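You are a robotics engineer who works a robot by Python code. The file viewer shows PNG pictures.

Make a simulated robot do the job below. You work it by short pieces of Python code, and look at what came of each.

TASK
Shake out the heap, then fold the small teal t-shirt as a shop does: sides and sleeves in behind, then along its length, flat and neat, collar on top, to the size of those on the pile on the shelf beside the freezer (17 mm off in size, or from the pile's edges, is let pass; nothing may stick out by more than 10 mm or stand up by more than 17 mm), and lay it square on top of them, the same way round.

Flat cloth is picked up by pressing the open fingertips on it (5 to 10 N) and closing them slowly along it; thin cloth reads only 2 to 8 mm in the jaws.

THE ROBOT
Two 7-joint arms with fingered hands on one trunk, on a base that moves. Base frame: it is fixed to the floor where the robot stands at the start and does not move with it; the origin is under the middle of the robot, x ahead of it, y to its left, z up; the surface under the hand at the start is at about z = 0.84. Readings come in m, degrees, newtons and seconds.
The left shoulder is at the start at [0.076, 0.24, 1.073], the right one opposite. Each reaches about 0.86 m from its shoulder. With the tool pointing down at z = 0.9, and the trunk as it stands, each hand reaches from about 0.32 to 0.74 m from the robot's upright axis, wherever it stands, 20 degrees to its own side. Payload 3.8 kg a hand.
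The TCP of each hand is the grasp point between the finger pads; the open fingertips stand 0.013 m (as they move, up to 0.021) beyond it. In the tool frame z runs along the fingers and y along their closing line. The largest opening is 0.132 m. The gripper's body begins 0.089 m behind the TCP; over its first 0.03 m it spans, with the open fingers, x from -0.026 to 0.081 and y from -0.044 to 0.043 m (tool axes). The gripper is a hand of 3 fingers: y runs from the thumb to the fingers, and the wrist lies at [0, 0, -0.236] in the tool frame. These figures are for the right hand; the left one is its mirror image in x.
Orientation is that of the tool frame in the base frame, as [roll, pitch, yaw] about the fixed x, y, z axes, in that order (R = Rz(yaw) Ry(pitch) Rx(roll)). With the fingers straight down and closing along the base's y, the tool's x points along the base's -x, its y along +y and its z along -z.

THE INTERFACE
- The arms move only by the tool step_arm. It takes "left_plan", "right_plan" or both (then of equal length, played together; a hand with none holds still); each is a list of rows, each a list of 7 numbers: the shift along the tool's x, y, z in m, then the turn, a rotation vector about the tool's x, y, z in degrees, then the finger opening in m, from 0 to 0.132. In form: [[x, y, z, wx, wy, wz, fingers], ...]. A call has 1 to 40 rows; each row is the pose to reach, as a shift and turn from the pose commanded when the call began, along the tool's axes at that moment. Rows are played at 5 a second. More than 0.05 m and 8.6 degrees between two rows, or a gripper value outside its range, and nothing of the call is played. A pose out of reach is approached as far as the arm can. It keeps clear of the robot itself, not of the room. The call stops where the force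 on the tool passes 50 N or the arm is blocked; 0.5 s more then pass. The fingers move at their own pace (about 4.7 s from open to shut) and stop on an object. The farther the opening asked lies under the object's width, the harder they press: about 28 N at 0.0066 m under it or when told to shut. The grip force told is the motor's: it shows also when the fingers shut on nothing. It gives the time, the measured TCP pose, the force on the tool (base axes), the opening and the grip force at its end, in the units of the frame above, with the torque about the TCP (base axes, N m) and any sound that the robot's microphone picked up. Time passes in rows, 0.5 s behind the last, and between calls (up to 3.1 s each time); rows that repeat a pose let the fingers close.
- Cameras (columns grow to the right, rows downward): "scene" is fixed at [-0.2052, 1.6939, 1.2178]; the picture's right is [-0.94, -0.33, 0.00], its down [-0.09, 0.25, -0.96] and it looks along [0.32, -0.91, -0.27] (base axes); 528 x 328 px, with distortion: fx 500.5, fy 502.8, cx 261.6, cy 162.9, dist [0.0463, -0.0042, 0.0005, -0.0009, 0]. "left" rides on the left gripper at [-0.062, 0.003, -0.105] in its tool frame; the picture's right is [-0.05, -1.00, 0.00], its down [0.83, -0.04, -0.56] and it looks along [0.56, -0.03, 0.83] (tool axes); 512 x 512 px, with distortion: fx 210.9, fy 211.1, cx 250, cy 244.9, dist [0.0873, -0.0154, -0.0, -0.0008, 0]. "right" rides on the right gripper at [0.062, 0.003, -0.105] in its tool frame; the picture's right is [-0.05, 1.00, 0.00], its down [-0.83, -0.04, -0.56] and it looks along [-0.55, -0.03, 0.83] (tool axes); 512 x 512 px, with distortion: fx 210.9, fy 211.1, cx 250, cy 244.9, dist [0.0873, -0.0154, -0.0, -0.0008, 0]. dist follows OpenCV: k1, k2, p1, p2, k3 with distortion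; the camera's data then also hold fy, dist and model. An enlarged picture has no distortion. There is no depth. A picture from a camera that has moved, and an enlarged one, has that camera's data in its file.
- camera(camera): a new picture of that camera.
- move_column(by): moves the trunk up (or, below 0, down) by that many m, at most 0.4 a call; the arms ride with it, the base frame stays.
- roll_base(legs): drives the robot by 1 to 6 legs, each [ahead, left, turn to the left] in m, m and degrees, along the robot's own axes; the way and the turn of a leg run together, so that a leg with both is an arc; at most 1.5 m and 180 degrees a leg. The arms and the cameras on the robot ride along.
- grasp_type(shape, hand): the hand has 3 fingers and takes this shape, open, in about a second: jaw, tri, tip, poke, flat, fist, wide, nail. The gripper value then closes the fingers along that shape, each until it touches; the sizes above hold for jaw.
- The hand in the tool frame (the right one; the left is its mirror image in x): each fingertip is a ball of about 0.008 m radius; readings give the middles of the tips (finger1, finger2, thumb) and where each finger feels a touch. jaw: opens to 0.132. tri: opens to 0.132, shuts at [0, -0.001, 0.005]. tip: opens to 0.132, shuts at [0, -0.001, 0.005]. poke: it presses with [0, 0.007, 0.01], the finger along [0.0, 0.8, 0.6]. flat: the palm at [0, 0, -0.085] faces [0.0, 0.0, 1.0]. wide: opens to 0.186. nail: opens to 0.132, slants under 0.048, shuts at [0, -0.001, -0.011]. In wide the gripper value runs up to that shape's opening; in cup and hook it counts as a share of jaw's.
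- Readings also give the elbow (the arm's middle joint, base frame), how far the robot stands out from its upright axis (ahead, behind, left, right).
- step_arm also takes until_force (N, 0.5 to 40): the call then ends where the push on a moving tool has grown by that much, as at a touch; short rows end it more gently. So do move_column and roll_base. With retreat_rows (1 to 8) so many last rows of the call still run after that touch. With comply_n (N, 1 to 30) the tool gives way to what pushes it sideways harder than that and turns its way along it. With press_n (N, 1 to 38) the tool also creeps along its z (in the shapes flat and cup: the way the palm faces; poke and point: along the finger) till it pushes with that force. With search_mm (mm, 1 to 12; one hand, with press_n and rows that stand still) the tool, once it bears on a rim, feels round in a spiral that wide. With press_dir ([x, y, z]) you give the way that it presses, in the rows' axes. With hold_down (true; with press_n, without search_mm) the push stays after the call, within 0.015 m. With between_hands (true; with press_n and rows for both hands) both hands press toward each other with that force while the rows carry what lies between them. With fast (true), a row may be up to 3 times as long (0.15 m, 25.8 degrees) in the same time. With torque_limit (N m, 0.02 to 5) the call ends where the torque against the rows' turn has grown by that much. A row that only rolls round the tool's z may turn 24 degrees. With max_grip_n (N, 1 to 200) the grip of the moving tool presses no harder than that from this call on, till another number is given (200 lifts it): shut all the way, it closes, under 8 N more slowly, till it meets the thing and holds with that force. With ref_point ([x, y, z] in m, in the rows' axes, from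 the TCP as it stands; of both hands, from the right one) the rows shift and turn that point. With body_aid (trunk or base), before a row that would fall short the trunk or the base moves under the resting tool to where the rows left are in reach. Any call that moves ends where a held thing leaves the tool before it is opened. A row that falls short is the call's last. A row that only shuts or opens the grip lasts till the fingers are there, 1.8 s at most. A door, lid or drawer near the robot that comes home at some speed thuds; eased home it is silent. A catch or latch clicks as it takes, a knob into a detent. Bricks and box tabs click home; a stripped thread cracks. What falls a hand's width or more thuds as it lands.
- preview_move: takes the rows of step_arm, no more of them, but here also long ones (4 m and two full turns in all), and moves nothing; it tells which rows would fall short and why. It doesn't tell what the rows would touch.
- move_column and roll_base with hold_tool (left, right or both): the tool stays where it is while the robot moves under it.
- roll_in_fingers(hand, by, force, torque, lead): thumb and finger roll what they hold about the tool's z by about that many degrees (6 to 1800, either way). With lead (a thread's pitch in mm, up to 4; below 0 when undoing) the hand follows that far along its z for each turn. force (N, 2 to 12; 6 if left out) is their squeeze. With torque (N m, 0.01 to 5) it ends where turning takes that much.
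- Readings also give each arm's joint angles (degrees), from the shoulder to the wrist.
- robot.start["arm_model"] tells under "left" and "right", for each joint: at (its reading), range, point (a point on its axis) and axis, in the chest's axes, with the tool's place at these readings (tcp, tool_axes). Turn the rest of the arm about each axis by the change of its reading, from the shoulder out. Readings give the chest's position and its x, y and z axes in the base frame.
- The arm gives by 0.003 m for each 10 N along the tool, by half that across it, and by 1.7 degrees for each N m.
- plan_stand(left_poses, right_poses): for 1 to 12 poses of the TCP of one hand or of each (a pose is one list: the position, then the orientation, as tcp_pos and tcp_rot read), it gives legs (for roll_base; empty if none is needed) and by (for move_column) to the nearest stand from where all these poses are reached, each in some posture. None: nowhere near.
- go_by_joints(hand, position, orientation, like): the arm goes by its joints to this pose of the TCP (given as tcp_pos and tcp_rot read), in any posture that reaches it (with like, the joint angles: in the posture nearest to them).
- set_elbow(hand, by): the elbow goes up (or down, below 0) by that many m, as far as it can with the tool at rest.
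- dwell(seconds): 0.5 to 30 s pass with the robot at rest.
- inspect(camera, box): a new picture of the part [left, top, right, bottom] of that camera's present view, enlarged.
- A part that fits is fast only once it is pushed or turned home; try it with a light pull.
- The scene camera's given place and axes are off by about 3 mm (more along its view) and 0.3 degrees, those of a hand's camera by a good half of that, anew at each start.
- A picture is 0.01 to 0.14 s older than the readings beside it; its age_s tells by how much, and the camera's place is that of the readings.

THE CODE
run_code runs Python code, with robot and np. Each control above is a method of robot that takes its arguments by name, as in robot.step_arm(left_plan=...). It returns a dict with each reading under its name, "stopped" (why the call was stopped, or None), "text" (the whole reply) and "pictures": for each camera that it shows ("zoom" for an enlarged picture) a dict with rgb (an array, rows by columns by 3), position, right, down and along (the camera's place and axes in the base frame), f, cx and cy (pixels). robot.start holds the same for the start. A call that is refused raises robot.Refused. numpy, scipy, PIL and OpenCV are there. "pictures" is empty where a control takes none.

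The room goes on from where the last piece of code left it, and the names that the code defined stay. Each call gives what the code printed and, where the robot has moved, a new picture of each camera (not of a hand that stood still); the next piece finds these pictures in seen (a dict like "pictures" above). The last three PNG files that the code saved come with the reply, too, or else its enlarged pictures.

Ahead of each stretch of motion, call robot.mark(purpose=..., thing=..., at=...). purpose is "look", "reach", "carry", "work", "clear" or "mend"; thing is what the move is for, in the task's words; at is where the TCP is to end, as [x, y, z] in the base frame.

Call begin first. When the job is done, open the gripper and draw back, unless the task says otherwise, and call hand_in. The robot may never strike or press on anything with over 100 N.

Request:
begin()

```text
The code runs in /workdir/runs/start0.
time_s: 0.0
left_tcp_pos: [0.3774, 0.4464, 1.0736]
left_tcp_rot: [179.7, -0.1, 179.9]
left_contact_force: [0.0, 0.0, 0.0]
left_ft_torque: [0.0, 0.0, 0.0]
left_grip_width: 0.1317
left_finger_force: 0.0
left_shape: jaw
left_fingertips: [[-0.0115, 0.0742, 0.0046], [0.0124, 0.0734, 0.0052], [0.0002, -0.0749, 0.0039]]
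left_joint angles: [54.7, 126.0, -14.0, 102.3, -55.0, 98.4, -72.6]
left_elbow: [0.092, 0.5109, 1.251]
right_tcp_pos: [0.4344, 0.0664, 0.9894]
right_tcp_rot: [179.9, 0.0, -179.9]
right_contact_force: [0.0, 0.0, 0.0]
right_ft_torque: [0.0, 0.0, 0.0]
right_grip_width: 0.1317
right_finger_force: 0.0
right_shape: jaw
right_fingertips: [[0.0128, 0.0742, 0.0049], [-0.0114, 0.0741, 0.0047], [-0.0008, -0.075, 0.0045]]
right_joint angles: [123.7, 30.2, -63.1, 90.5, 100.2, -102.8, -0.5]
right_elbow: [0.403, -0.2229, 1.154]
trunk travel left (down, up): [-0.382, 0.099]
robot x, y, heading: [-0.0018, -0.002, 0.1]
stands out: [0.49, 0.28, 0.58, 0.31]
chest position: [0.0391, 0.0001, 1.0821]
chest axes: [[0.899, 0.0, -0.438], [0.0, 1.0, 0.0], [0.438, 0.0, 0.899]]
at 0 s; pictures: scene, right, left
```

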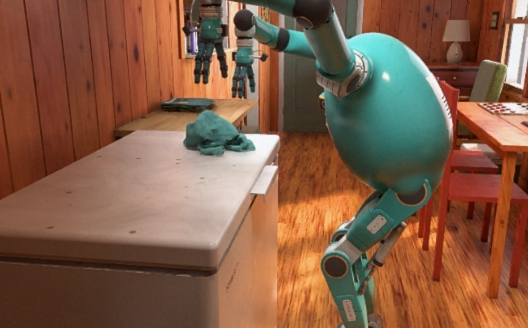

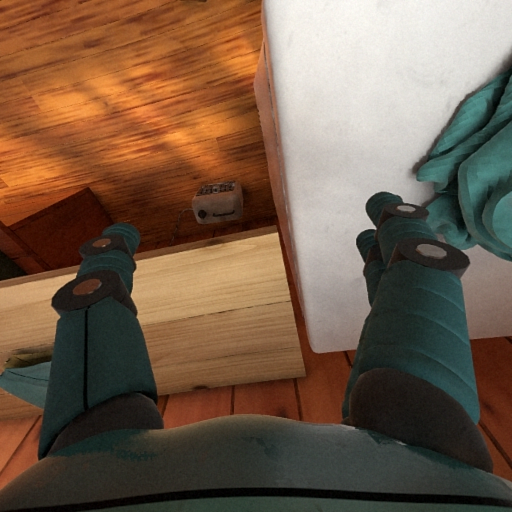

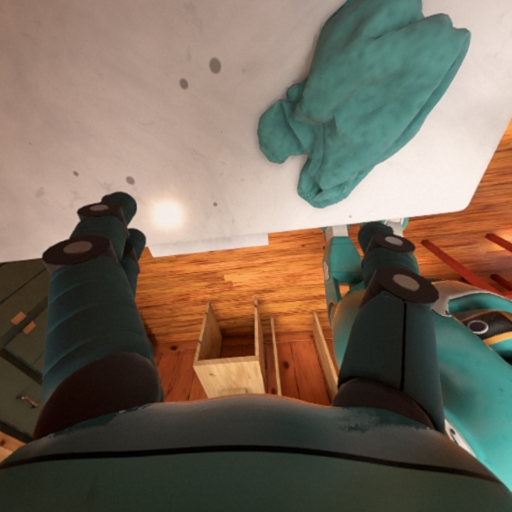

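```python
import json
s=robot.start
for k,v in s.items():
    if k not in('pictures','text'):
        print(k, v)
for c,p in s['pictures'].items():
    print(c,{k:(v if k!='rgb' else v.shape) for k,v in p.items()})
r=robot.inspect(camera='scene',box=[100,70,300,190])
print(r['text'])
```

```text
stopped None
time_s 0.0
left_tcp_pos [0.3774, 0.4464, 1.0736]
left_tcp_rot [179.7, -0.1, 179.9]
left_contact_force [0.0, 0.0, 0.0]
left_ft_torque [0.0, 0.0, 0.0]
left_grip_width 0.1317
left_finger_force 0.0
left_shape jaw
left_fingertips [[-0.0115, 0.0742, 0.0046], [0.0124, 0.0734, 0.0052], [0.0002, -0.0749, 0.0039]]
left_joint angles [54.7, 126.0, -14.0, 102.3, -55.0, 98.4, -72.6]
left_elbow [0.092, 0.5109, 1.251]
right_tcp_pos [0.4344, 0.0664, 0.9894]
right_tcp_rot [179.9, 0.0, -179.9]
right_contact_force [0.0, 0.0, 0.0]
right_ft_torque [0.0, 0.0, 0.0]
right_grip_width 0.1317
right_finger_force 0.0
right_shape jaw
right_fingertips [[0.0128, 0.0742, 0.0049], [-0.0114, 0.0741, 0.0047], [-0.0008, -0.075, 0.0045]]
right_joint angles [123.7, 30.2, -63.1, 90.5, 100.2, -102.8, -0.5]
right_elbow [0.403, -0.2229, 1.154]
trunk travel left (down, up) [-0.382, 0.099]
robot x, y, heading [-0.0018, -0.002, 0.1]
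stands out [0.49, 0.28, 0.58, 0.31]
chest position [0.0391, 0.0001, 1.0821]
chest axes [[0.899, 0.0, -0.438], [0.0, 1.0, 0.0], [0.438, 0.0, 0.899]]
arm_model {'left': {'at': [54.74, 126.04, -14.0, 102.3, -55.02, 98.39, -72.59], 'range': [[-66.0, 170.0], [-23.0, 147.0], [-147.0, 147.0], [2.0, 144.0], [-164.0, 164.0], [-115.0, 115.0], [-172.0, 172.0]], 'point': [[0.02, 0.1739, 0.0], [0.0367, 0.2404, 0.0082], [0.0111, 0.3225, 0.0525], [-0.0263, 0.5105, 0.1752], [0.0457, 0.5059, 0.2441], [0.2048, 0.4454, 0.3536], [0.2287, 0.4457, 0.3041]], 'axis': [[0.0, -0.9553, -0.2955], [0.5773, -0.2413, 0.7801], [0.2638, -0.849, -0.4578], [0.6101, 0.5145, -0.6025], [-0.7862, 0.2985, -0.5411], [0.2691, 0.9536, 0.1352], [-0.4357, -0.0047, 0.9001]], 'slides': [False, False, False, False, False, False, False], 'tcp': [0.3077, 0.4466, 0.1408], 'tool_axes': [[-0.9001, 0.0019, -0.4357], [-0.0003, 1.0, 0.005], [0.4357, 0.0047, -0.9001]]}, 'right': {'at': [123.73, 30.21, -63.14, 90.55, 100.16, -102.79, -0.49], 'range': [[-66.0, 170.0], [-23.0, 147.0], [-147.0, 147.0], [2.0, 144.0], [-164.0, 164.0], [-115.0, 115.0], [-172.0, 172.0]], 'point': [[0.02, -0.1739, 0.0], [0.037, -0.2335, 0.0303], [0.1153, -0.2389, 0.0867], [0.2957, -0.2226, 0.2246], [0.311, -0.1311, 0.2612], [0.2925, 0.0662, 0.3024], [0.3165, 0.0662, 0.2529]], 'axis': [[0.0, -0.9553, 0.2955], [0.5553, -0.2458, -0.7945], [0.8103, -0.0555, 0.5834], [-0.5801, -0.218, 0.7849], [-0.0914, 0.9749, 0.2032], [0.8991, -0.0069, 0.4378], [0.4378, 0.0014, -0.8991]], 'slides': [False, False, False, False, False, False, False], 'tcp': [0.3959, 0.0665, 0.0899], 'tool_axes': [[-0.8991, -0.0017, -0.4378], [-0.0021, 1.0, 0.0006], [0.4378, 0.0014, -0.8991]]}}
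scene {'position': array([-0.2052,  1.6939,  1.2178]), 'right': array([-0.9424, -0.3344,  0.    ]), 'down': array([-0.0894,  0.2521, -0.9636]), 'along': array([ 0.3222, -0.9081, -0.2675]), 'f': 500.5, 'cx': 261.6, 'cy': 162.9, 'fy': 502.8, 'dist': array([ 0.0463, -0.0042,  0.0005, -0.0009,  0.    ]), 'model': 'radial', 'age_s': 0.043, 'rgb': (328, 528, 3)}
right {'position': array([0.3721, 0.069 , 1.094 ]), 'right': array([0.0491, 0.9989, 0.0013]), 'down': array([ 0.8308, -0.0415,  0.555 ]), 'along': array([ 0.5544, -0.0261, -0.8319]), 'f': 210.9, 'cx': 250.0, 'cy': 244.9, 'fy': 211.1, 'dist': array([ 0.0873, -0.0154, -0.    , -0.0008,  0.    ]), 'model': 'radial', 'age_s': 0.025, 'rgb': (512, 512, 3)}
left {'position': array([0.4406, 0.4495, 1.1788]), 'right': array([ 0.051 , -0.9986, -0.0047]), 'down': array([-0.8292, -0.045 ,  0.557 ]), 'along': array([-0.5565, -0.0246, -0.8305]), 'f': 210.9, 'cx': 250.0, 'cy': 244.9, 'fy': 211.1, 'dist': array([ 0.0873, -0.0154, -0.    , -0.0008,  0.    ]), 'model': 'radial', 'age_s': 0.047, 'rgb': (512, 512, 3)}
2.65 times; it has an f, cx and cy of its own
at 0 s; pictures: 002_zoom.png
```

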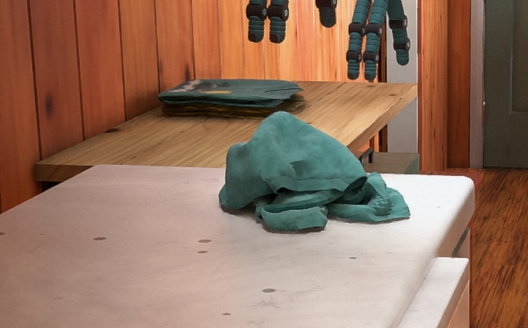

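```python
import cv2
from PIL import Image
from scipy.spatial.transform import Rotation as Rot
def K(p): 
    return np.array([[p['f'],0,p['cx']],[0,p.get('fy',p['f']),p['cy']],[0,0,1.]])
def D(p): 
    d=p.get('dist',None)
    return np.zeros(5) if d is None else np.array(d,float)
def Rc(p): return np.array([p['right'],p['down'],p['along']],float)
def ray(p,uv):
    uv=np.array(uv,float).reshape(-1,1,2)
    n=cv2.undistortPointsIter(uv,K(p),D(p),None,None,(cv2.TERM_CRITERIA_COUNT|cv2.TERM_CRITERIA_EPS,100,1e-9)).reshape(-1,2)
    d=np.c_[n,np.ones(len(n))]@Rc(p)
    return d/np.linalg.norm(d,axis=1,keepdims=True)
def onz(p,uv,z):
    d=ray(p,uv); o=np.array(p['position'])
    t=(z-o[2])/d[:,2]
    return (o+d*t[:,None]).squeeze()
def proj(p,X):
    X=np.array(X,float).reshape(-1,3)
    c=(X-np.array(p['position']))@Rc(p).T
    z=np.maximum(c[:,2],1e-6)
    x=c[:,0]/z;y=c[:,1]/z
    k1,k2,p1,p2,k3=D(p)
    r2=x*x+y*y
    rad=1+k1*r2+k2*r2**2+k3*r2**3
    xd=x*rad+2*p1*x*y+p2*(r2+2*x*x); yd=y*rad+p1*(r2+2*y*y)+2*p2*x*y
    u=np.c_[xd*p['f']+p['cx'],yd*p.get('fy',p['f'])+p['cy']]
    bad=(c[:,2]<=0.01)|((r2>4.0)&(k1!=0))
    u[bad]=-1000
    return u.squeeze()
def tri(*obs):
    A=np.zeros((3,3));b=np.zeros(3);L=[]
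    for p,uv in obs:
        d=ray(p,uv)[0];o=np.array(p['position']);M=np.eye(3)-np.outer(d,d);A+=M;b+=M@o;L.append((M,o))
    X=np.linalg.solve(A,b)
    return X,[round(float(np.linalg.norm(M@(X-o))),4) for M,o in L]
def topview(p,z,xr,yr,res=0.001,grid=0.05,name=None,gain=1.0):
    # up = +x, left = +y
    xs=np.arange(xr[1],xr[0],-res); ys=np.arange(yr[1],yr[0],-res)
    XX,YY=np.meshgrid(xs,ys,indexing='ij')
    uv=proj(p,np.c_[XX.ravel(),YY.ravel(),np.full(XX.size,z)]).reshape(XX.shape+(2,)).astype(np.float32)
    im=cv2.remap(np.ascontiguousarray(p['rgb']),uv[...,0],uv[...,1],cv2.INTER_CUBIC)
    if gain!=1: im=np.clip(im.astype(float)*gain,0,255).astype(np.uint8)
    if grid:
        ov=im.copy()
        for gx in np.arange(np.ceil(xr[0]/grid)*grid,xr[1],grid):
            r_=int(round((xr[1]-gx)/res)); cv2.line(ov,(0,r_),(im.shape[1],r_),(255,255,0),1)
        for gy in np.arange(np.ceil(yr[0]/grid)*grid,yr[1],grid):
            c_=int(round((yr[1]-gy)/res)); cv2.line(ov,(c_,0),(c_,im.shape[0]),(255,255,0),1)
        im=cv2.addWeighted(ov,0.25,im,0.75,0)
        for gx in np.arange(np.ceil(xr[0]/grid)*grid,xr[1],grid):
            r_=int(round((xr[1]-gx)/res)); cv2.putText(im,'%.2f'%gx,(0,r_-2),0,0.38,(255,0,0),1)
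        for gy in np.arange(np.ceil(yr[0]/grid)*grid,yr[1],grid):
            c_=int(round((yr[1]-gy)/res)); cv2.putText(im,'%.2f'%gy,(c_-14,10),0,0.38,(255,0,0),1)
    if name: Image.fromarray(im).save(name)
    return im
def save(p,name,scale=1,gain=1):
    im=p['rgb'] if isinstance(p,dict) else p
    if scale!=1: im=cv2.resize(im,None,fx=scale,fy=scale,interpolation=cv2.INTER_CUBIC)
    if gain!=1: im=np.clip(im.astype(float)*gain,0,255).astype(np.uint8)
    Image.fromarray(im).save(name)
def zoom(cam,box):
    return robot.inspect(camera=cam,box=list(box))['pictures']['zoom']
P0=robot.start['pictures']
z1=zoom('scene',[150,85,230,125]); save(z1,'a.png',2)
z2=zoom('right',[0,320,100,420]); save(z2,'b.png',1.5)
z3=zoom('left',[240,0,490,230]); save(z3,'c.png',1.5)
print({k:v for k,v in z1.items() if k!='rgb'},z1['rgb'].shape)
print('freezer corners right cam',onz(P0['right'],[[313,352],[262,0],[510,337]],0.84))
print('freezer scene',onz(P0['scene'],[[279,136],[137,131],[217,250],[0,237],[0,199]],0.84))
print('left',onz(P0['left'],[[467,207],[510,120],[0,262],[270,130],[320,205],[468,35],[350,0]],0.84))
```

```text
{'position': array([-0.2052,  1.6939,  1.2178]), 'right': array([-0.9424, -0.3344,  0.    ]), 'down': array([-0.0894,  0.2521, -0.9636]), 'along': array([ 0.3222, -0.9081, -0.2675]), 'f': 3315.1, 'cx': 736.6, 'cy': 545.3, 'age_s': 0.043} (328, 528, 3)
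freezer corners right cam [[0.81847383 0.18036014 0.84      ]
 [0.3124745  0.08179671 0.84      ]
 [0.76515203 0.52230017 0.84      ]]
freezer scene [[0.30953275 0.06125445 0.84      ]
 [0.82210003 0.1553727  0.84      ]
 [0.13470236 0.96730329 0.84      ]
 [0.53178349 1.04551529 0.84      ]
 [0.69726956 0.88591046 0.84      ]]
left [[0.30637137 0.09202532 0.84      ]
 [0.42515286 0.11438517 0.84      ]
 [0.14917519 0.90896304 0.84      ]
 [0.40723102 0.42142533 0.84      ]
 [0.30132024 0.32501828 0.84      ]
 [0.50124696 0.21600234 0.84      ]
 [0.52370348 0.35146146 0.84      ]]
at 0 s; pictures: a.png, b.png, c.png
```

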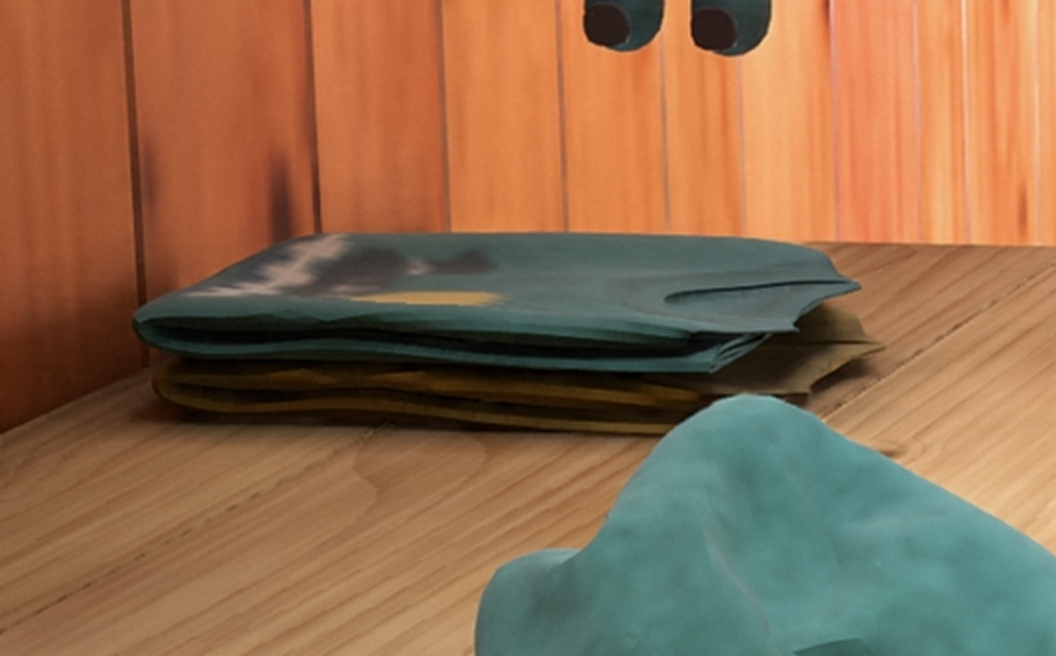

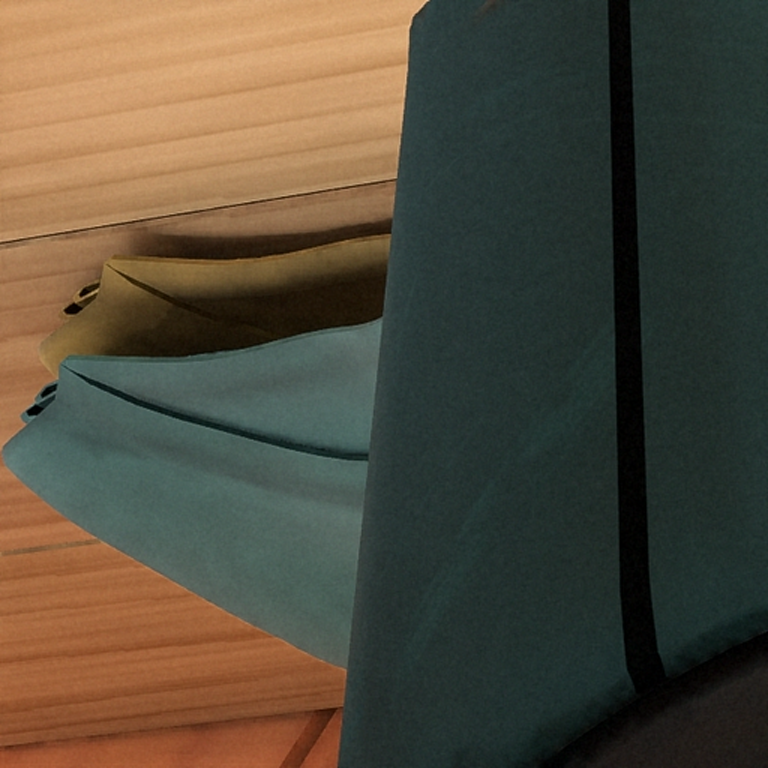

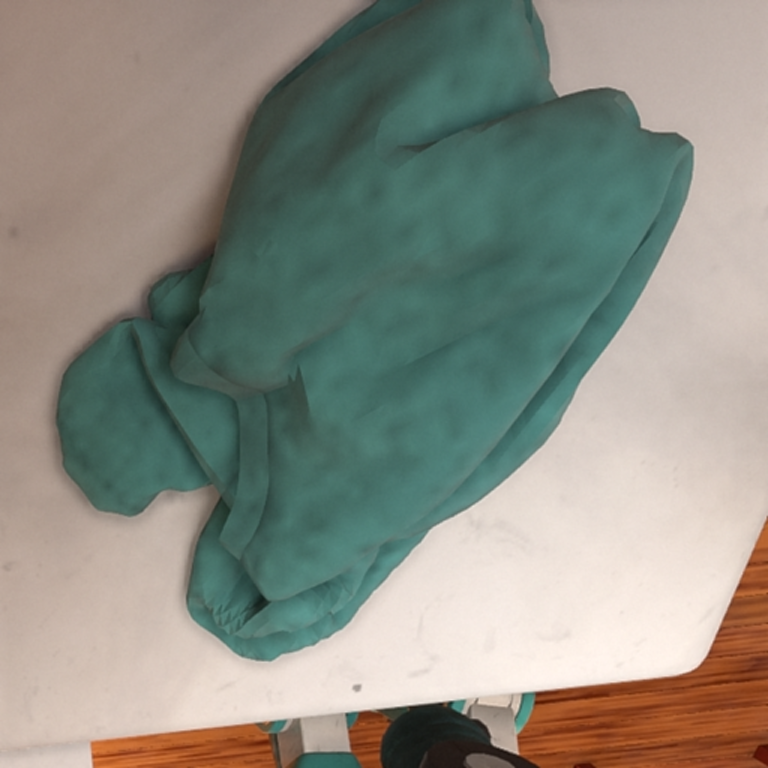

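```python
a=topview(P0['left'],0.84,(0.05,0.9),(-0.05,1.1),res=0.00125,name='a.png')
b=topview(P0['right'],0.84,(0.2,1.1),(-0.7,0.6),res=0.0015,name='b.png')
c=topview(P0['scene'],0.84,(0.0,1.1),(-0.8,1.2),res=0.002,grid=0.1,name='c.png')
```

```text
at 0 s; pictures: a.png, b.png, c.png
```

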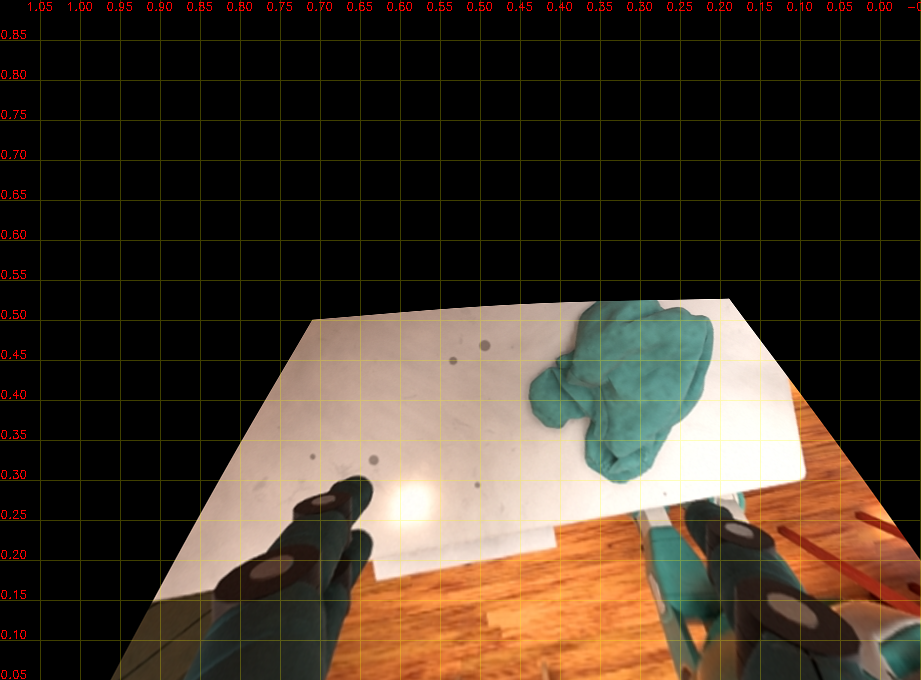

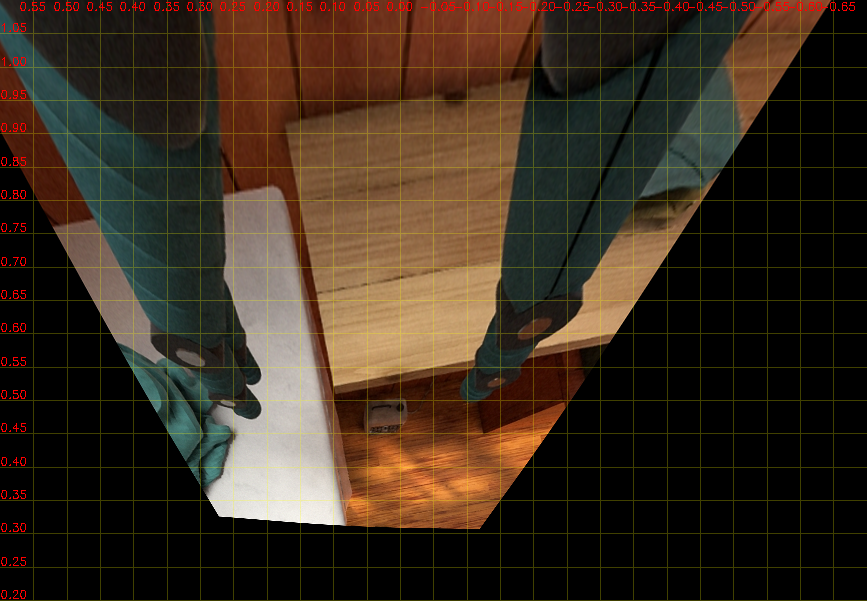

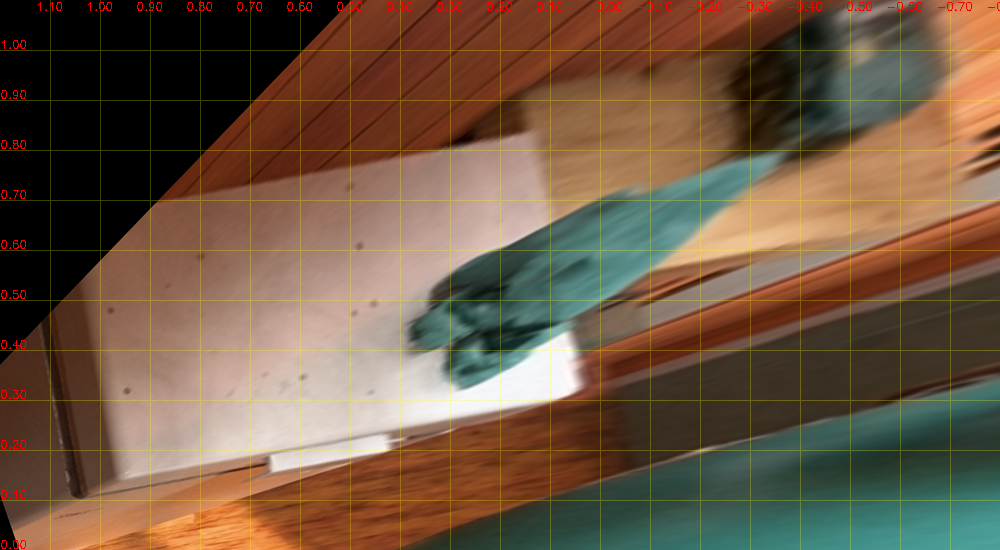

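```python
zs=zoom('scene',[60,130,220,230]); save(zs,'a.png',2)
zl=zoom('left',[140,30,260,150]); save(zl,'b.png',1)
zh=zoom('scene',[175,100,265,160]); save(zh,'c.png',2)
```

```text
at 0 s; pictures: a.png, b.png, c.png
```

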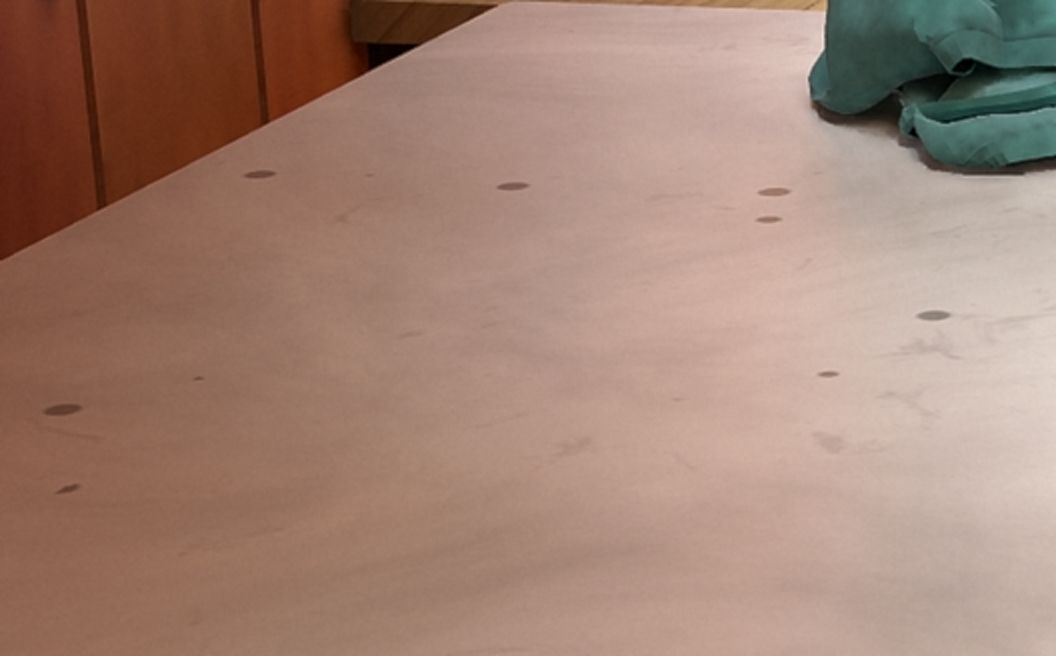

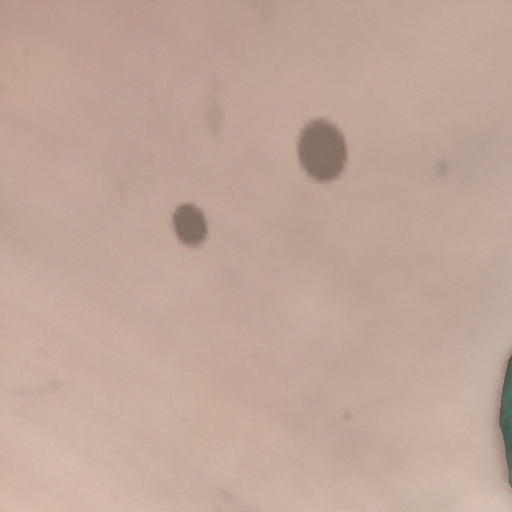

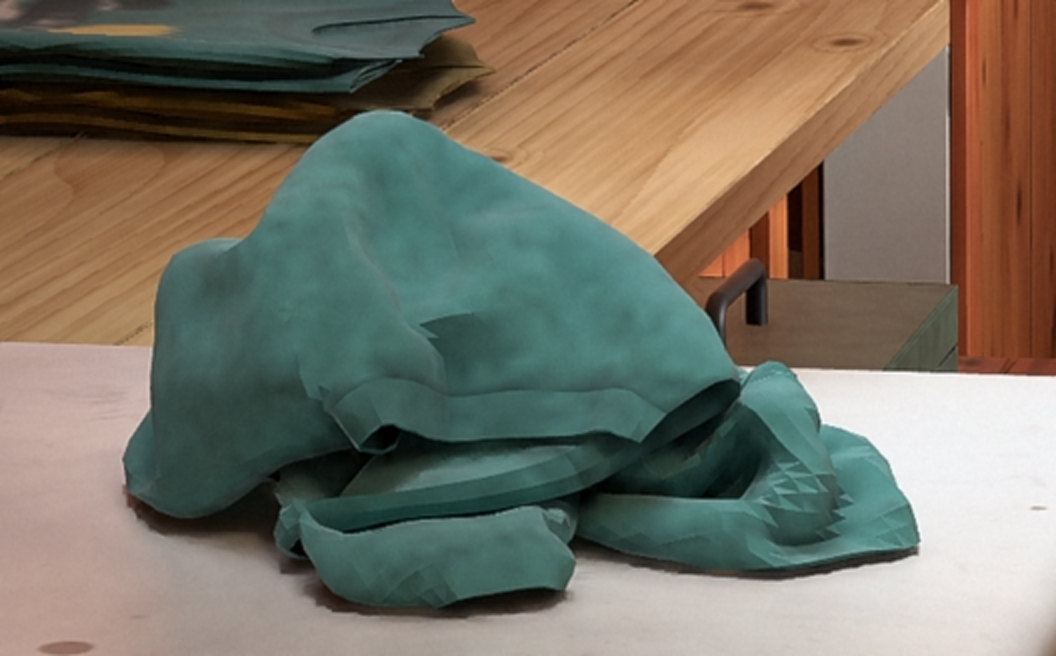

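```python
def sc(uv,s): return ((uv[0]+0.5)/s-0.5,(uv[1]+0.5)/s-0.5)
print(tri((zs,sc((774,191),2)),(zl,(322,150))))
print(tri((zs,sc((768,219),2)),(zl,(190,225))))
print(tri((zs,sc((933,315),2)),(P0['left'],(131,180))))
print(tri((zs,sc((828,374),2)),(P0['left'],(76,173.5))))
print('pile collar pt', tri((z1,sc((860,286),2)),(z2,sc((64,360),1.5))))
print('pile2 collar pt', tri((z1,sc((884,346),2)),(z2,sc((108,259),1.5))))
print('shelf far corner', tri((P0['scene'],(114,132)),(P0['right'],(305,376))))
print('heap pts')
print(tri((zh,sc((640,441),2)),(z3,sc((238,558),1.5))))
print(tri((zh,sc((362,447),2)),(z3,sc((175,372),1.5))))
print(tri((zh,sc((420,325),2)),(z3,sc((298,364),1.5))))
print(tri((zh,sc((740,385),2)),(z3,sc((268,598),1.5))))
for z in (0.89,0.92,0.95): print(onz(zh,sc((380,112),2),z))
```

```text
(array([0.46845194, 0.49308931, 0.85222582]), [0.0011, 0.0011])
(array([0.45005409, 0.53144321, 0.85163119]), [0.0013, 0.0013])
(array([0.3295081 , 0.62617087, 0.85051717]), [0.0004, 0.0004])
(array([0.33328821, 0.70155454, 0.85019726]), [0.0009, 0.0009])
pile collar pt (array([ 0.75676169, -0.38177505,  0.87468807]), [0.0014, 0.0014])
pile2 collar pt (array([ 0.75006769, -0.38561403,  0.85356238]), [0.0013, 0.0013])
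shelf far corner (array([0.91174165, 0.17092672, 0.8369573 ]), [0.0044, 0.0044])
heap pts
(array([0.36296463, 0.36285619, 0.88692472]), [0.0025, 0.0025])
(array([0.42765522, 0.39981442, 0.88767991]), [0.0023, 0.0023])
(array([0.43060468, 0.36279696, 0.91281777]), [0.0008, 0.0008])
(array([0.34544571, 0.34732674, 0.89811656]), [0.0028, 0.0028])
[ 0.65065689 -0.07217973  0.89      ]
[0.57232954 0.0894505  0.92      ]
[0.49400218 0.25108074 0.95      ]
at 0 s; pictures: none, as the robot has not moved
```

```python
ZT=0.851
e=onz(P0['left'],[[440,213],[300,229.5],[20,260]],ZT); print(e)
d=e[2]-e[0]; print(np.degrees(np.arctan2(-d[0],d[1])))
e2=onz(P0['right'],[[320,352],[350,350],[500,338]],ZT); print(e2); d=e2[2]-e2[0]; print(np.degrees(np.arctan2(-d[0],d[1])))
e3=onz(P0['right'],[[275,230],[305,376],[0,280],[0,420]],0.84); print(e3); d=e3[0]-e3[2]; print(np.degrees(np.arctan2(-d[0],d[1])))
TH=np.radians(10.7)
RF=Rot.from_euler('z',TH).as_matrix()
def toF(p): return np.array(p)@RF
def toB(p): return np.array(p)@RF.T
print('front',toF(e),'back',toF(e2),'shelf',toF(e3))
print('corners',toF(onz(P0['scene'],[[279,136],[137,131],[217,250],[0,237]],ZT)))
print('corner L',toF(onz(P0['left'],[[467,207],[268,244],[152,256]],ZT)))
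print('wheels',onz(P0['left'],[[337,228],[397,222]],0.15))
for nm,uv,z in [('nl',(135,315),0.868),('nr',(795,330),0.872),('fl',(300,237),0.878),('fr',(800,245),0.878),('col',(860,286),0.875),('neck',(665,298),0.877)]:
    print(nm,toF(onz(z1,sc(uv,2),z)))
AM=robot.start['arm_model']
def fk_chest(hand,q):
    m=AM[hand]; R=np.eye(3); t=np.zeros(3); pts=[];axs=[]
    for i in range(7):
        a=np.array(m['axis'][i]);a=a/np.linalg.norm(a); p=np.array(m['point'][i])
        pts.append(R@p+t);axs.append(R@a)
        Ri=Rot.from_rotvec(a*np.radians(q[i]-m['at'][i])).as_matrix()
        t=R@(p-Ri@p)+t; R=R@Ri
    return R@np.array(m['tcp'])+t, R@np.array(m['tool_axes']).T, np.array(pts),np.array(axs)
def fk(hand,q,st):
    C=np.array(st['chest axes']).T; c=np.array(st['chest position'])
    p,R,pts,axs=fk_chest(hand,q)
    return C@p+c,C@R,pts@C.T+c,axs@C.T
for h in('left','right'):
    p,R,pts,axs=fk(h,s[h+'_joint angles'],s); print(h,p,Rot.from_matrix(R).as_euler('xyz',degrees=True)); print(pts.round(3))
```

```text
[[0.29925668 0.1371752  0.851     ]
 [0.25856457 0.35290264 0.851     ]
 [0.16489435 0.85865743 0.851     ]]
10.549397936914502
[[0.79932567 0.18937498 0.851     ]
 [0.79266628 0.24640892 0.851     ]
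 [0.75117456 0.48883146 0.851     ]]
9.134684704737815
[[ 0.51841608  0.09673044  0.84      ]
 [ 0.91550954  0.17161136  0.84      ]
 [ 0.58531133 -0.31213634  0.84      ]
 [ 1.05727134 -0.61722163  0.84      ]]
9.291913656294257
front [[0.31952229 0.07922813 0.851     ]
 [0.31959109 0.29875985 0.851     ]
 [0.32145131 0.8131124  0.851     ]] back [[0.82058824 0.03767419 0.851     ]
 [0.82463394 0.09495289 0.851     ]
 [0.82887342 0.34086401 0.851     ]] shelf [[ 0.52736188 -0.00120399  0.84      ]
 [ 0.93145389 -0.00135203  0.84      ]
 [ 0.5171811  -0.41538193  0.84      ]
 [ 0.9242909  -0.80278986  0.84      ]]
corners [[0.30962326 0.05221156 0.851     ]
 [0.81557986 0.0496049  0.851     ]
 [0.30615957 0.94810003 0.851     ]
 [0.69907476 0.95113638 0.851     ]]
corner L [[0.32456766 0.04413769 0.851     ]
 [0.29632501 0.35758422 0.851     ]
 [0.29822493 0.57989252 0.851     ]]
wheels [[-0.11145096 -0.0523143   0.15      ]
 [-0.06153611 -0.34867098  0.15      ]]
nl [ 0.90945431 -0.45011848  0.868     ]
nr [ 0.67239737 -0.42831845  0.872     ]
fl [ 0.89073008 -0.57035292  0.878     ]
fr [ 0.70916836 -0.5785542   0.878     ]
col [ 0.66966731 -0.50701842  0.875     ]
neck [ 0.7249681  -0.45777686  0.877     ]
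left [0.37734303 0.44659978 1.07354287] [179.77824524  -0.20964597 179.87065363]
[[0.057 0.174 1.073]
 [0.076 0.241 1.073]
 [0.072 0.323 1.124]
 [0.092 0.511 1.251]
 [0.187 0.506 1.281]
 [0.378 0.446 1.31 ]
 [0.378 0.446 1.255]]
right [0.43434537 0.06666924 0.98954663] [ 1.79884825e+02 -9.15560125e-02 -1.79925378e+02]
[[ 0.057 -0.174  1.073]
 [ 0.086 -0.233  1.093]
 [ 0.181 -0.239  1.109]
 [ 0.403 -0.222  1.154]
 [ 0.433 -0.131  1.181]
 [ 0.435  0.066  1.226]
 [ 0.435  0.066  1.171]]
at 0 s; pictures: none, as the robot has not moved
```

```python
za=zoom('left',[280,190,512,422]); save(za,'a.png',1.5)
zb=zoom('scene',[240,140,528,328]); save(zb,'b.png',1.5)
zc=zoom('right',[0,100,300,400]); save(zc,'c.png',1.5,gain=1.5)
```

```text
at 0 s; pictures: a.png, b.png, c.png
```

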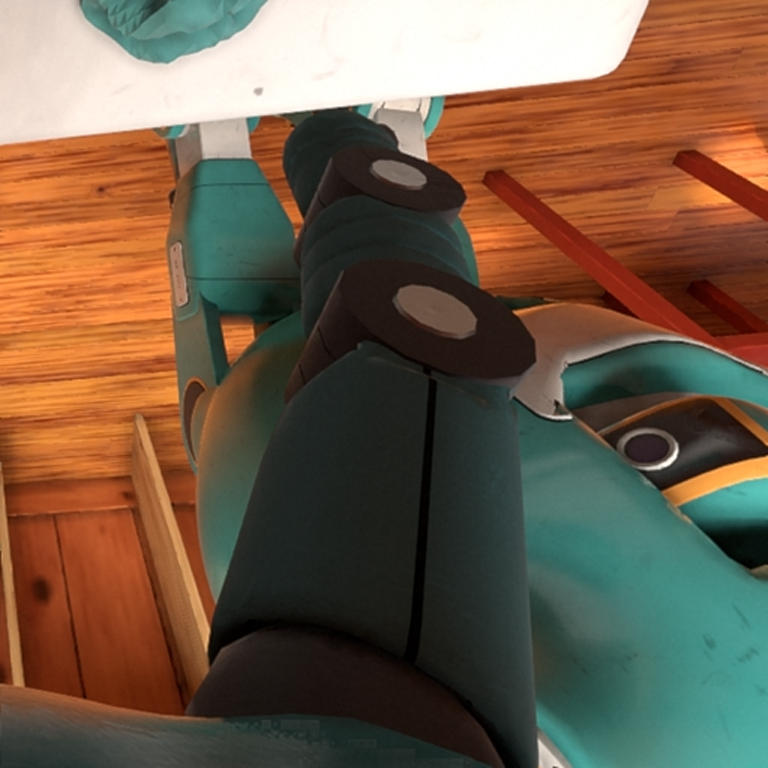

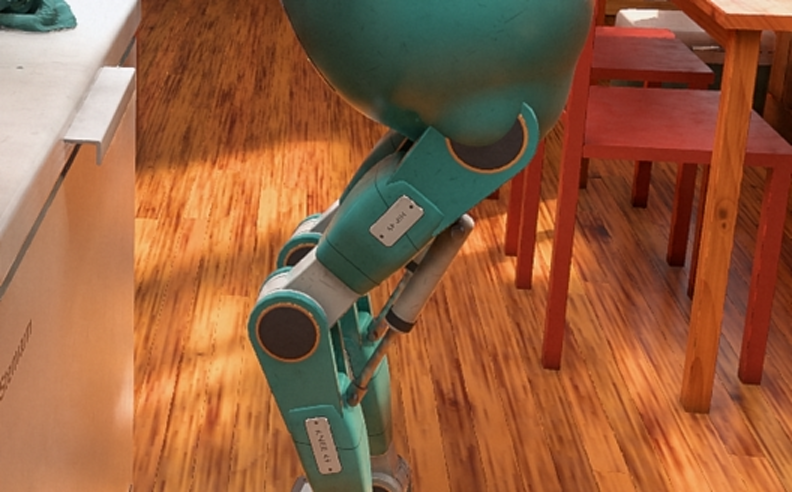

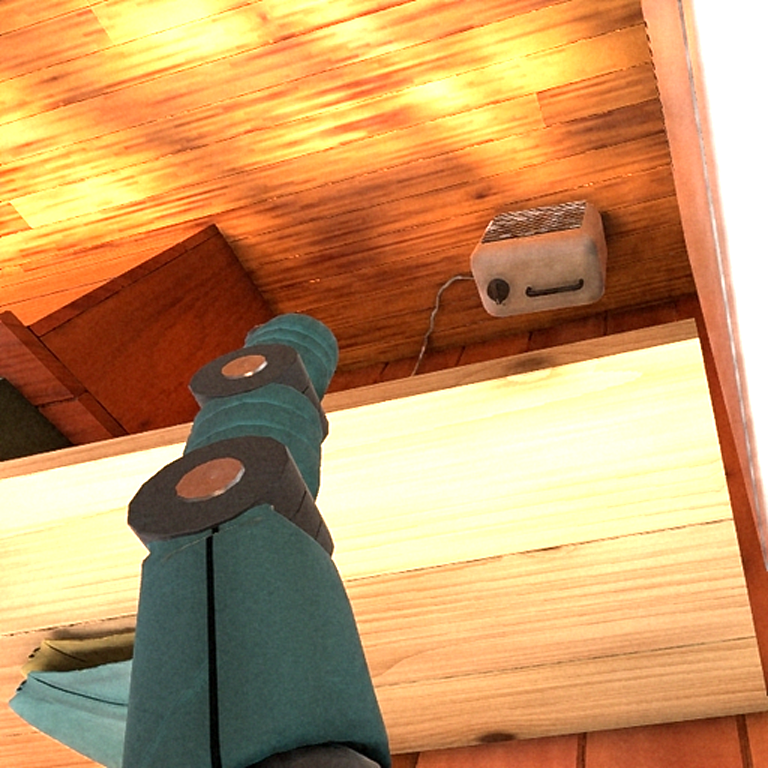

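```python
from scipy.interpolate import PchipInterpolator, CubicSpline
from scipy.spatial.transform import Slerp
np.set_printoptions(precision=4,suppress=True,linewidth=160)
TH=np.radians(10.3); RF=Rot.from_euler('z',TH).as_matrix()
ST={k:v for k,v in robot.start.items()}
GR={'left':0.132,'right':0.132}
def upd(r):
    for k,v in r.items():
        if k not in('pictures',): ST[k]=v
    return r
def pose(h):
    return np.array(ST[h+'_tcp_pos'],float),Rot.from_euler('xyz',ST[h+'_tcp_rot'],degrees=True).as_matrix()
def poseF(h):
    p,R=pose(h); return toF(p),RF.T@R
def ori(zd,yd):
    # tool z and tool y directions (any one frame)
    z=np.array(zd,float);z/=np.linalg.norm(z);y=np.array(yd,float);y=y-z*(y@z);y/=np.linalg.norm(y)
    return np.c_[np.cross(y,z),y,z]
def down(az,tilt=0,taz=0):
    # fingers down; az = azimuth (deg, F frame) of tool y (thumb->fingers); tool tip leans by tilt toward azimuth taz
    a=np.radians(az);R=ori([0,0,-1],[np.cos(a),np.sin(a),0])
    t=np.radians(taz);ax=np.array([np.sin(t),-np.cos(t),0])
    return Rot.from_rotvec(ax*np.radians(tilt)).as_matrix()@R
def mkpath(h,wps,N=400):
    # wps: list of (pF,RF_ or None,grip or None); starts at present pose; parameter = waypoint index
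    p0,R0=poseF(h);P=[p0];Rs=[R0];G=[GR[h]]
    for w in wps:
        P.append(np.array(w[0],float) if w[0] is not None else P[-1]);Rs.append(w[1] if len(w)>1 and w[1] is not None else Rs[-1]);G.append(w[2] if len(w)>2 and w[2] is not None else G[-1])
    return np.array(P),Rs,np.array(G)
def plan(L=None,R=None,v=0.18,w=38,ease=True,hold=0,nmin=2,linear=False):
    hs={h:mkpath(h,x) for h,x in(('left',L),('right',R)) if x is not None}
    n=len(list(hs.values())[0][0])
    seg=np.full(n-1,1e-3)
    for h,(P,Rs,G) in hs.items():
        assert len(P)==n
        for i in range(n-1):
            seg[i]=max(seg[i],np.linalg.norm(P[i+1]-P[i])/v,np.degrees(Rot.from_matrix(Rs[i].T@Rs[i+1]).magnitude())/w)
    T=np.r_[0,np.cumsum(seg)]
    nr=max(nmin,int(np.ceil(T[-1]*5))+(2 if ease else 0))
    while True:
        tt=np.arange(1,nr+1)/nr
        if ease:
            a=min(0.5,2.0/nr);vm=1/(1-a)
            ss=np.where(tt<a,0.5*vm*tt**2/a,np.where(tt>1-a,1-0.5*vm*(1-tt)**2/a,vm*(tt-a/2)))
        else: ss=tt
        ss=np.clip(ss*T[-1],0,T[-1])
        out={};ok=True
        for h,(P,Rs,G) in hs.items():
            pp=np.array([np.interp(ss,T,P[:,k]) for k in range(3)]).T if (linear or n==2) else PchipInterpolator(T,P)(ss)
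            rr=Slerp(T,Rot.from_matrix(np.array(Rs)))(ss);gg=np.interp(ss,T,G)
            out[h]=[(pp[i],rr[i].as_matrix(),float(gg[i])) for i in range(nr)]
            out[h]+= [out[h][-1]]*hold
            st=np.linalg.norm(np.diff(np.vstack([P[0],pp]),axis=0),axis=1).max()
            if st>0.049: ok=False
        if ok: return out
        nr+=1
def rows(h,seq):
    p0,R0=poseF(h)
    return [[float(x) for x in np.r_[R0.T@(p-p0),np.degrees(Rot.from_matrix(R0.T@R).as_rotvec()),min(0.132,max(0,g))]] for p,R,g in seq]
def rep(r=None):
    for h in('left','right'):
        p,R=poseF(h)
        print(h,'F',p,'z',R[:,2].round(2),'y',R[:,1].round(2),'w',ST[h+'_grip_width'],'ff',ST[h+'_finger_force'],'f',ST[h+'_contact_force'],'q',ST[h+'_joint angles'])
    if r is not None: print('stopped:',r['stopped'],'t',r.get('time_s'))
def prev(pl):
    r=robot.preview_move(**{h+'_plan':rows(h,s_[:40]) for h,s_ in pl.items()}); print(len(list(pl.values())[0]),'rows:',r['text']); return r
def run(pl,quiet=False,**kw):
    n=len(list(pl.values())[0])
    for i in range(0,n,40):
        r=upd(robot.step_arm(**{h+'_plan':rows(h,s_[i:i+40]) for h,s_ in pl.items()},**kw))
        for h,s_ in pl.items(): GR[h]=s_[i:i+40][-1][2]
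        if r['stopped']: break
    if not quiet: rep(r)
    return r
def mark(purpose,thing,atF): robot.mark(purpose=purpose,thing=thing,at=[float(x) for x in toB(atF)])
def cam(c):
    return robot.camera(camera=c)['pictures'][c]
def topF(p,z,ur,vr,res=0.001,grid=0.05,name=None,gain=1.0):
    q=dict(p)
    for k in('position','right','down','along'): q[k]=toF(p[k])
    return topview(q,z,ur,vr,res,grid,name,gain)
def onF(p,uv,z): return toF(onz(p,uv,z))
def triF(*o):
    X,e=tri(*o); return toF(X),e
def projF(p,X): return proj(p,toB(X))
rep()
# ready poses (as they stand now; the base then steps left)
pl=plan(L=[(toF([0.40,0.38,1.11]),down(30)),(toF([0.42,0.30,1.15]),down(-40)),(toF([0.44,0.24,1.17]),down(-100))],
        R=[(toF([0.44,-0.02,1.07]),down(78)),(toF([0.45,-0.11,1.12]),down(74)),(toF([0.45,-0.18,1.15]),down(70))])
prev(pl)
pl=plan(L=[(toF([0.40,0.38,1.11]),down(140)),(toF([0.42,0.30,1.15]),down(200)),(toF([0.44,0.24,1.17]),down(260))],
        R=[(toF([0.44,-0.02,1.07]),down(78)),(toF([0.45,-0.11,1.12]),down(74)),(toF([0.45,-0.18,1.15]),down(70))])
prev(pl)
```

```text
left F [0.4511 0.3717 1.0736] z [-0.    0.01 -1.  ] y [0.18 0.98 0.01] w 0.1317 ff 0.0 f [0.0, 0.0, 0.0] q [54.7, 126.0, -14.0, 102.3, -55.0, 98.4, -72.6]
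right F [ 0.4393 -0.0123  0.9894] z [ 0.  0. -1.] y [0.18 0.98 0.  ] w 0.1317 ff 0.0 f [0.0, 0.0, 0.0] q [123.7, 30.2, -63.1, 90.5, 100.2, -102.8, -0.5]
26 rows: left hand would fall short: row 19, 20, 21, 22, 23, 24, 25, 26 (row 19: joint 6, 7 at its end (1 is at the shoulder); short by 0.008 m and 7.0 degrees; another posture of the arm reaches the last pose; with body_aid the robot looks for a place from which the rows are in reach)
left fingertips at the last pose, as now bent (base frame): [[0.428, 0.166, 1.165], [0.452, 0.166, 1.165], [0.44, 0.315, 1.166]]
right fingertips at the last pose, as now bent (base frame): [[0.451, -0.105, 1.145], [0.474, -0.109, 1.145], [0.437, -0.254, 1.146]]
26 rows: left hand would fall short: row 26 (row 26: joint 6, 7 at its end (1 is at the shoulder); short by 0.001 m and 49.0 degrees; another posture of the arm reaches the last pose; with body_aid the robot looks for a place from which the rows are in reach)
left fingertips at the last pose, as now bent (base frame): [[0.428, 0.166, 1.165], [0.452, 0.166, 1.165], [0.44, 0.315, 1.166]]
right fingertips at the last pose, as now bent (base frame): [[0.451, -0.105, 1.145], [0.474, -0.109, 1.145], [0.437, -0.254, 1.146]]
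at 0 s; pictures: scene
```

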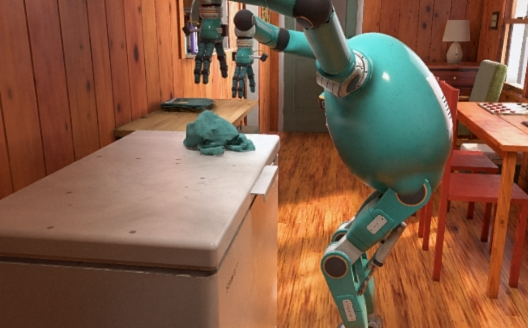

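```python
from scipy.optimize import least_squares
def chestF(st=None,base=None,dz=0):
    # chest pose in F; base=(u,v,headingF deg) for a supposed stand
    st=st or ST
    C=np.array(st['chest axes']).T;c=np.array(st['chest position'])
    if base is None: return RF.T@C,toF(c)+[0,0,dz]
    bx,by,bh=st['robot x, y, heading'];Rb=Rot.from_euler('z',bh,degrees=True).as_matrix()
    Cl=Rb.T@C;cl=Rb.T@(c-[bx,by,0]);Rn=Rot.from_euler('z',base[2],degrees=True).as_matrix()
    return Rn@Cl,Rn@cl+[base[0],base[1],dz]
_A={h:(np.array([np.array(a)/np.linalg.norm(a) for a in AM[h]['axis']]),np.array(AM[h]['point']),np.array(AM[h]['at']),np.array(AM[h]['range'])) for h in AM}
def rod(a,t):
    Kx=np.array([[0,-a[2],a[1]],[a[2],0,-a[0]],[-a[1],a[0],0]]);return np.eye(3)+np.sin(t)*Kx+(1-np.cos(t))*Kx@Kx
def fkc(h,q):
    A,Pn,at,rg=_A[h];R=np.eye(3);t=np.zeros(3);pts=np.zeros((7,3));ax=np.zeros((7,3))
    for i in range(7):
        pts[i]=R@Pn[i]+t;ax[i]=R@A[i];Ri=rod(A[i],np.radians(q[i]-at[i]));t=R@(Pn[i]-Ri@Pn[i])+t;R=R@Ri
    return R@np.array(AM[h]['tcp'])+t,R@np.array(AM[h]['tool_axes']).T,pts,ax
def ik(h,p,R,q0,ch=None,it=80):
    C,c=ch or chestF();pc=C.T@(np.array(p)-c);Rt=C.T@R;rg=_A[h][3];q=np.array(q0,float);mid=rg.mean(1);hw=(rg[:,1]-rg[:,0])/2
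    for k in range(it):
        pp,RR,pts,ax=fkc(h,q)
        e=np.r_[pc-pp,0.3*Rot.from_matrix(Rt@RR.T).as_rotvec()]
        J=np.vstack([np.cross(ax,pp-pts).T,0.3*ax.T])
        Ji=J.T@np.linalg.inv(J@J.T+1e-4*np.eye(6))
        x=(q-mid)/hw;g=-0.25*np.sign(x)*np.abs(x)**5*(1 if k<it-15 else 0)
        dq=Ji@e+(np.eye(7)-Ji@J)@g
        m=np.abs(dq).max()
        if m>0.3:dq*=0.3/m
        q=np.clip(q+np.degrees(dq),rg[:,0]+1,rg[:,1]-1)
    pp,RR,pts,ax=fkc(h,q)
    return q,np.linalg.norm(pc-pp),np.degrees(Rot.from_matrix(Rt@RR.T).magnitude()),C@pts[3]+c
ch=chestF(base=(0,0,0))
for h,sg in(('left',1),('right',-1)):
  for p in ([0.45,0.2*sg,0.86],[0.7,0.2*sg,0.86],[0.45,0.2*sg,1.1],[0.45,0,0.86]):
    q=ST[h+'_joint angles']
    q,e,er,el=ik(h,p,down(90 if h=='right' else 120),q,ch)
    print(h,p,q.round(0),round(e,3),round(er,1),el.round(2))
```

```text
left [0.45, 0.2, 0.86] [-39. 146.  61. 110. -69.  63.  -1.] 0.002 0.4 [0.28 0.42 1.22]
left [0.7, 0.2, 0.86] [-59. 146.  77.  46. -65.  79. -34.] 0.266 26.5 [0.3  0.43 1.16]
left [0.45, 0.2, 1.1] [-14. 146.  65.  92. -48.  94. -12.] 0.002 0.4 [0.23 0.41 1.29]
left [0.45, 0, 0.86] [-51. 146.  84. 103. -75.  72.  23.] 0.18 24.8 [0.3  0.42 1.19]
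right [0.45, -0.2, 0.86] [109.  76. -80. 119.  96. -82. -22.] 0.0 0.0 [ 0.31 -0.46  1.14]
right [0.7, -0.2, 0.86] [112.  36. -73.  31.  90. -91. -71.] 0.0 0.0 [ 0.41 -0.27  1.09]
right [0.45, -0.2, 1.1] [ 140.   76.  -78.  102.  120. -105.  -29.] 0.0 0.0 [ 0.29 -0.43  1.24]
right [0.45, 0, 0.86] [119.  42. -83. 104.  97. -82.  -4.] 0.0 0.0 [ 0.4  -0.29  1.14]
at 0 s; pictures: none, as the robot has not moved
```

```python
def mir(q): return np.array(q)*[1,1,-1,1,-1,-1,-1]
print(fkc('left',mir(ST['right_joint angles']))[:2],fkc('right',ST['right_joint angles'])[:2])
def ik(h,p,R,q0,ch=None,it=60):
    C,c=ch or chestF();pc=C.T@(np.array(p)-c);Rt=C.T@R;rg=_A[h][3];q=np.array(q0,float);mid=rg.mean(1);hw=(rg[:,1]-rg[:,0])/2
    q00=q.copy()
    def f(q):
        pp,RR,pts,ax=fkc(h,q);x=(q-mid)/hw
        return np.r_[(pc-pp)*100,30*Rot.from_matrix(Rt@RR.T).as_rotvec(),0.05*x**4,0.0003*(q-q00)]
    r=least_squares(f,np.clip(q,rg[:,0]+1.1,rg[:,1]-1.1),bounds=(rg[:,0]+1,rg[:,1]-1),max_nfev=it)
    q=r.x;pp,RR,pts,ax=fkc(h,q)
    return q,np.linalg.norm(pc-pp),np.degrees(Rot.from_matrix(Rt@RR.T).magnitude()),C@pts[3]+c
for p in ([0.45,0.2,0.86],[0.7,0.2,0.86],[0.45,0.2,1.1],[0.45,0,0.86],[0.38,0.446,1.07]):
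  for az in (90,180,270,0):
    q,e,er,el=ik('left',p,down(az),mir([109,76,-80,119,96,-82,-22]),ch)
    print(p,az,q.round(0),round(e,3),round(er,1),el.round(2))
```

```text
(array([0.1455, 0.3132, 0.542 ]), array([[-0.8709,  0.4648, -0.16  ],
       [-0.1721, -0.5933, -0.7864],
       [-0.4604, -0.6573,  0.5966]])) (array([0.3958, 0.0666, 0.0899]), array([[-0.8997, -0.002 ,  0.4366],
       [-0.0013,  1.    ,  0.002 ],
       [-0.4366,  0.0013, -0.8997]]))
[0.45, 0.2, 0.86] 90 [ 90.  70. -55. 119. -90.  96. -21.] 0.0 0.0 [0.32 0.47 1.07]
[0.45, 0.2, 0.86] 180 [ 94.  72. -60. 119. -89.  92.  69.] 0.0 0.0 [0.32 0.47 1.08]
[0.45, 0.2, 0.86] 270 [157. -21. 143. 119.  80.  69.  34.] 0.0 0.0 [ 0.27 -0.01  1.2 ]
[0.45, 0.2, 0.86] 0 [157. -22. 143. 119.  80.  69. 124.] 0.0 0.0 [ 0.27 -0.02  1.2 ]
[0.7, 0.2, 0.86] 90 [ 108.   34.  -55.   31. -107.   96.  -71.] 0.0 0.0 [0.41 0.27 1.08]
[0.7, 0.2, 0.86] 180 [ 108.   34.  -53.   31. -109.   96.   19.] 0.0 0.0 [0.41 0.27 1.07]
[0.7, 0.2, 0.86] 270 [123.   8. 119.  31.  77.  87.  77.] 0.0 0.0 [0.4  0.16 1.11]
[0.7, 0.2, 0.86] 0 [123.   8. 116.  31.  80.  87. 167.] 0.0 0.0 [0.4  0.16 1.1 ]
[0.45, 0.2, 1.1] 90 [136.  75. -73. 102. -61. 107. -27.] 0.0 0.0 [0.3  0.44 1.23]
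[0.45, 0.2, 1.1] 180 [-17. 146.  69.  91. -50.  96.  49.] 0.0 0.0 [0.24 0.41 1.29]
[0.45, 0.2, 1.1] 270 [163. -19. 111. 102.  61. 105.  39.] 0.0 0.0 [ 0.25 -0.    1.25]
[0.45, 0.2, 1.1] 0 [162. -19. 109. 102.  62. 106. 128.] 0.0 0.0 [ 0.25 -0.    1.24]
[0.45, 0, 0.86] 90 [111.  40. -73. 103. -89.  90.  -3.] 0.0 0.0 [0.41 0.3  1.09]
[0.45, 0, 0.86] 180 [-58. 146.  90. 120. -81.  63.  77.] 0.105 14.2 [0.3  0.43 1.17]
[0.45, 0, 0.86] 270 [153. -22. 146.  80.  71.  85.  72.] 0.077 10.6 [ 0.28 -0.01  1.18]
[0.45, 0, 0.86] 0 [153. -22. 146.  80.  71.  85. 163.] 0.077 10.6 [ 0.28 -0.01  1.18]
[0.38, 0.446, 1.07] 90 [  7. 108.  49. 100. -67. 114. -63.] 0.0 0.0 [0.13 0.54 1.17]
[0.38, 0.446, 1.07] 180 [  7. 108.  49. 100. -67. 114.  27.] 0.0 0.0 [0.13 0.54 1.17]
[0.38, 0.446, 1.07] 270 [150.  12.  96. 107.  57.  94.   1.] 0.0 0.0 [0.35 0.15 1.27]
[0.38, 0.446, 1.07] 0 [149.  12.  95. 107.  58.  95.  90.] 0.0 0.0 [0.35 0.15 1.26]
at 0 s; pictures: none, as the robot has not moved
```

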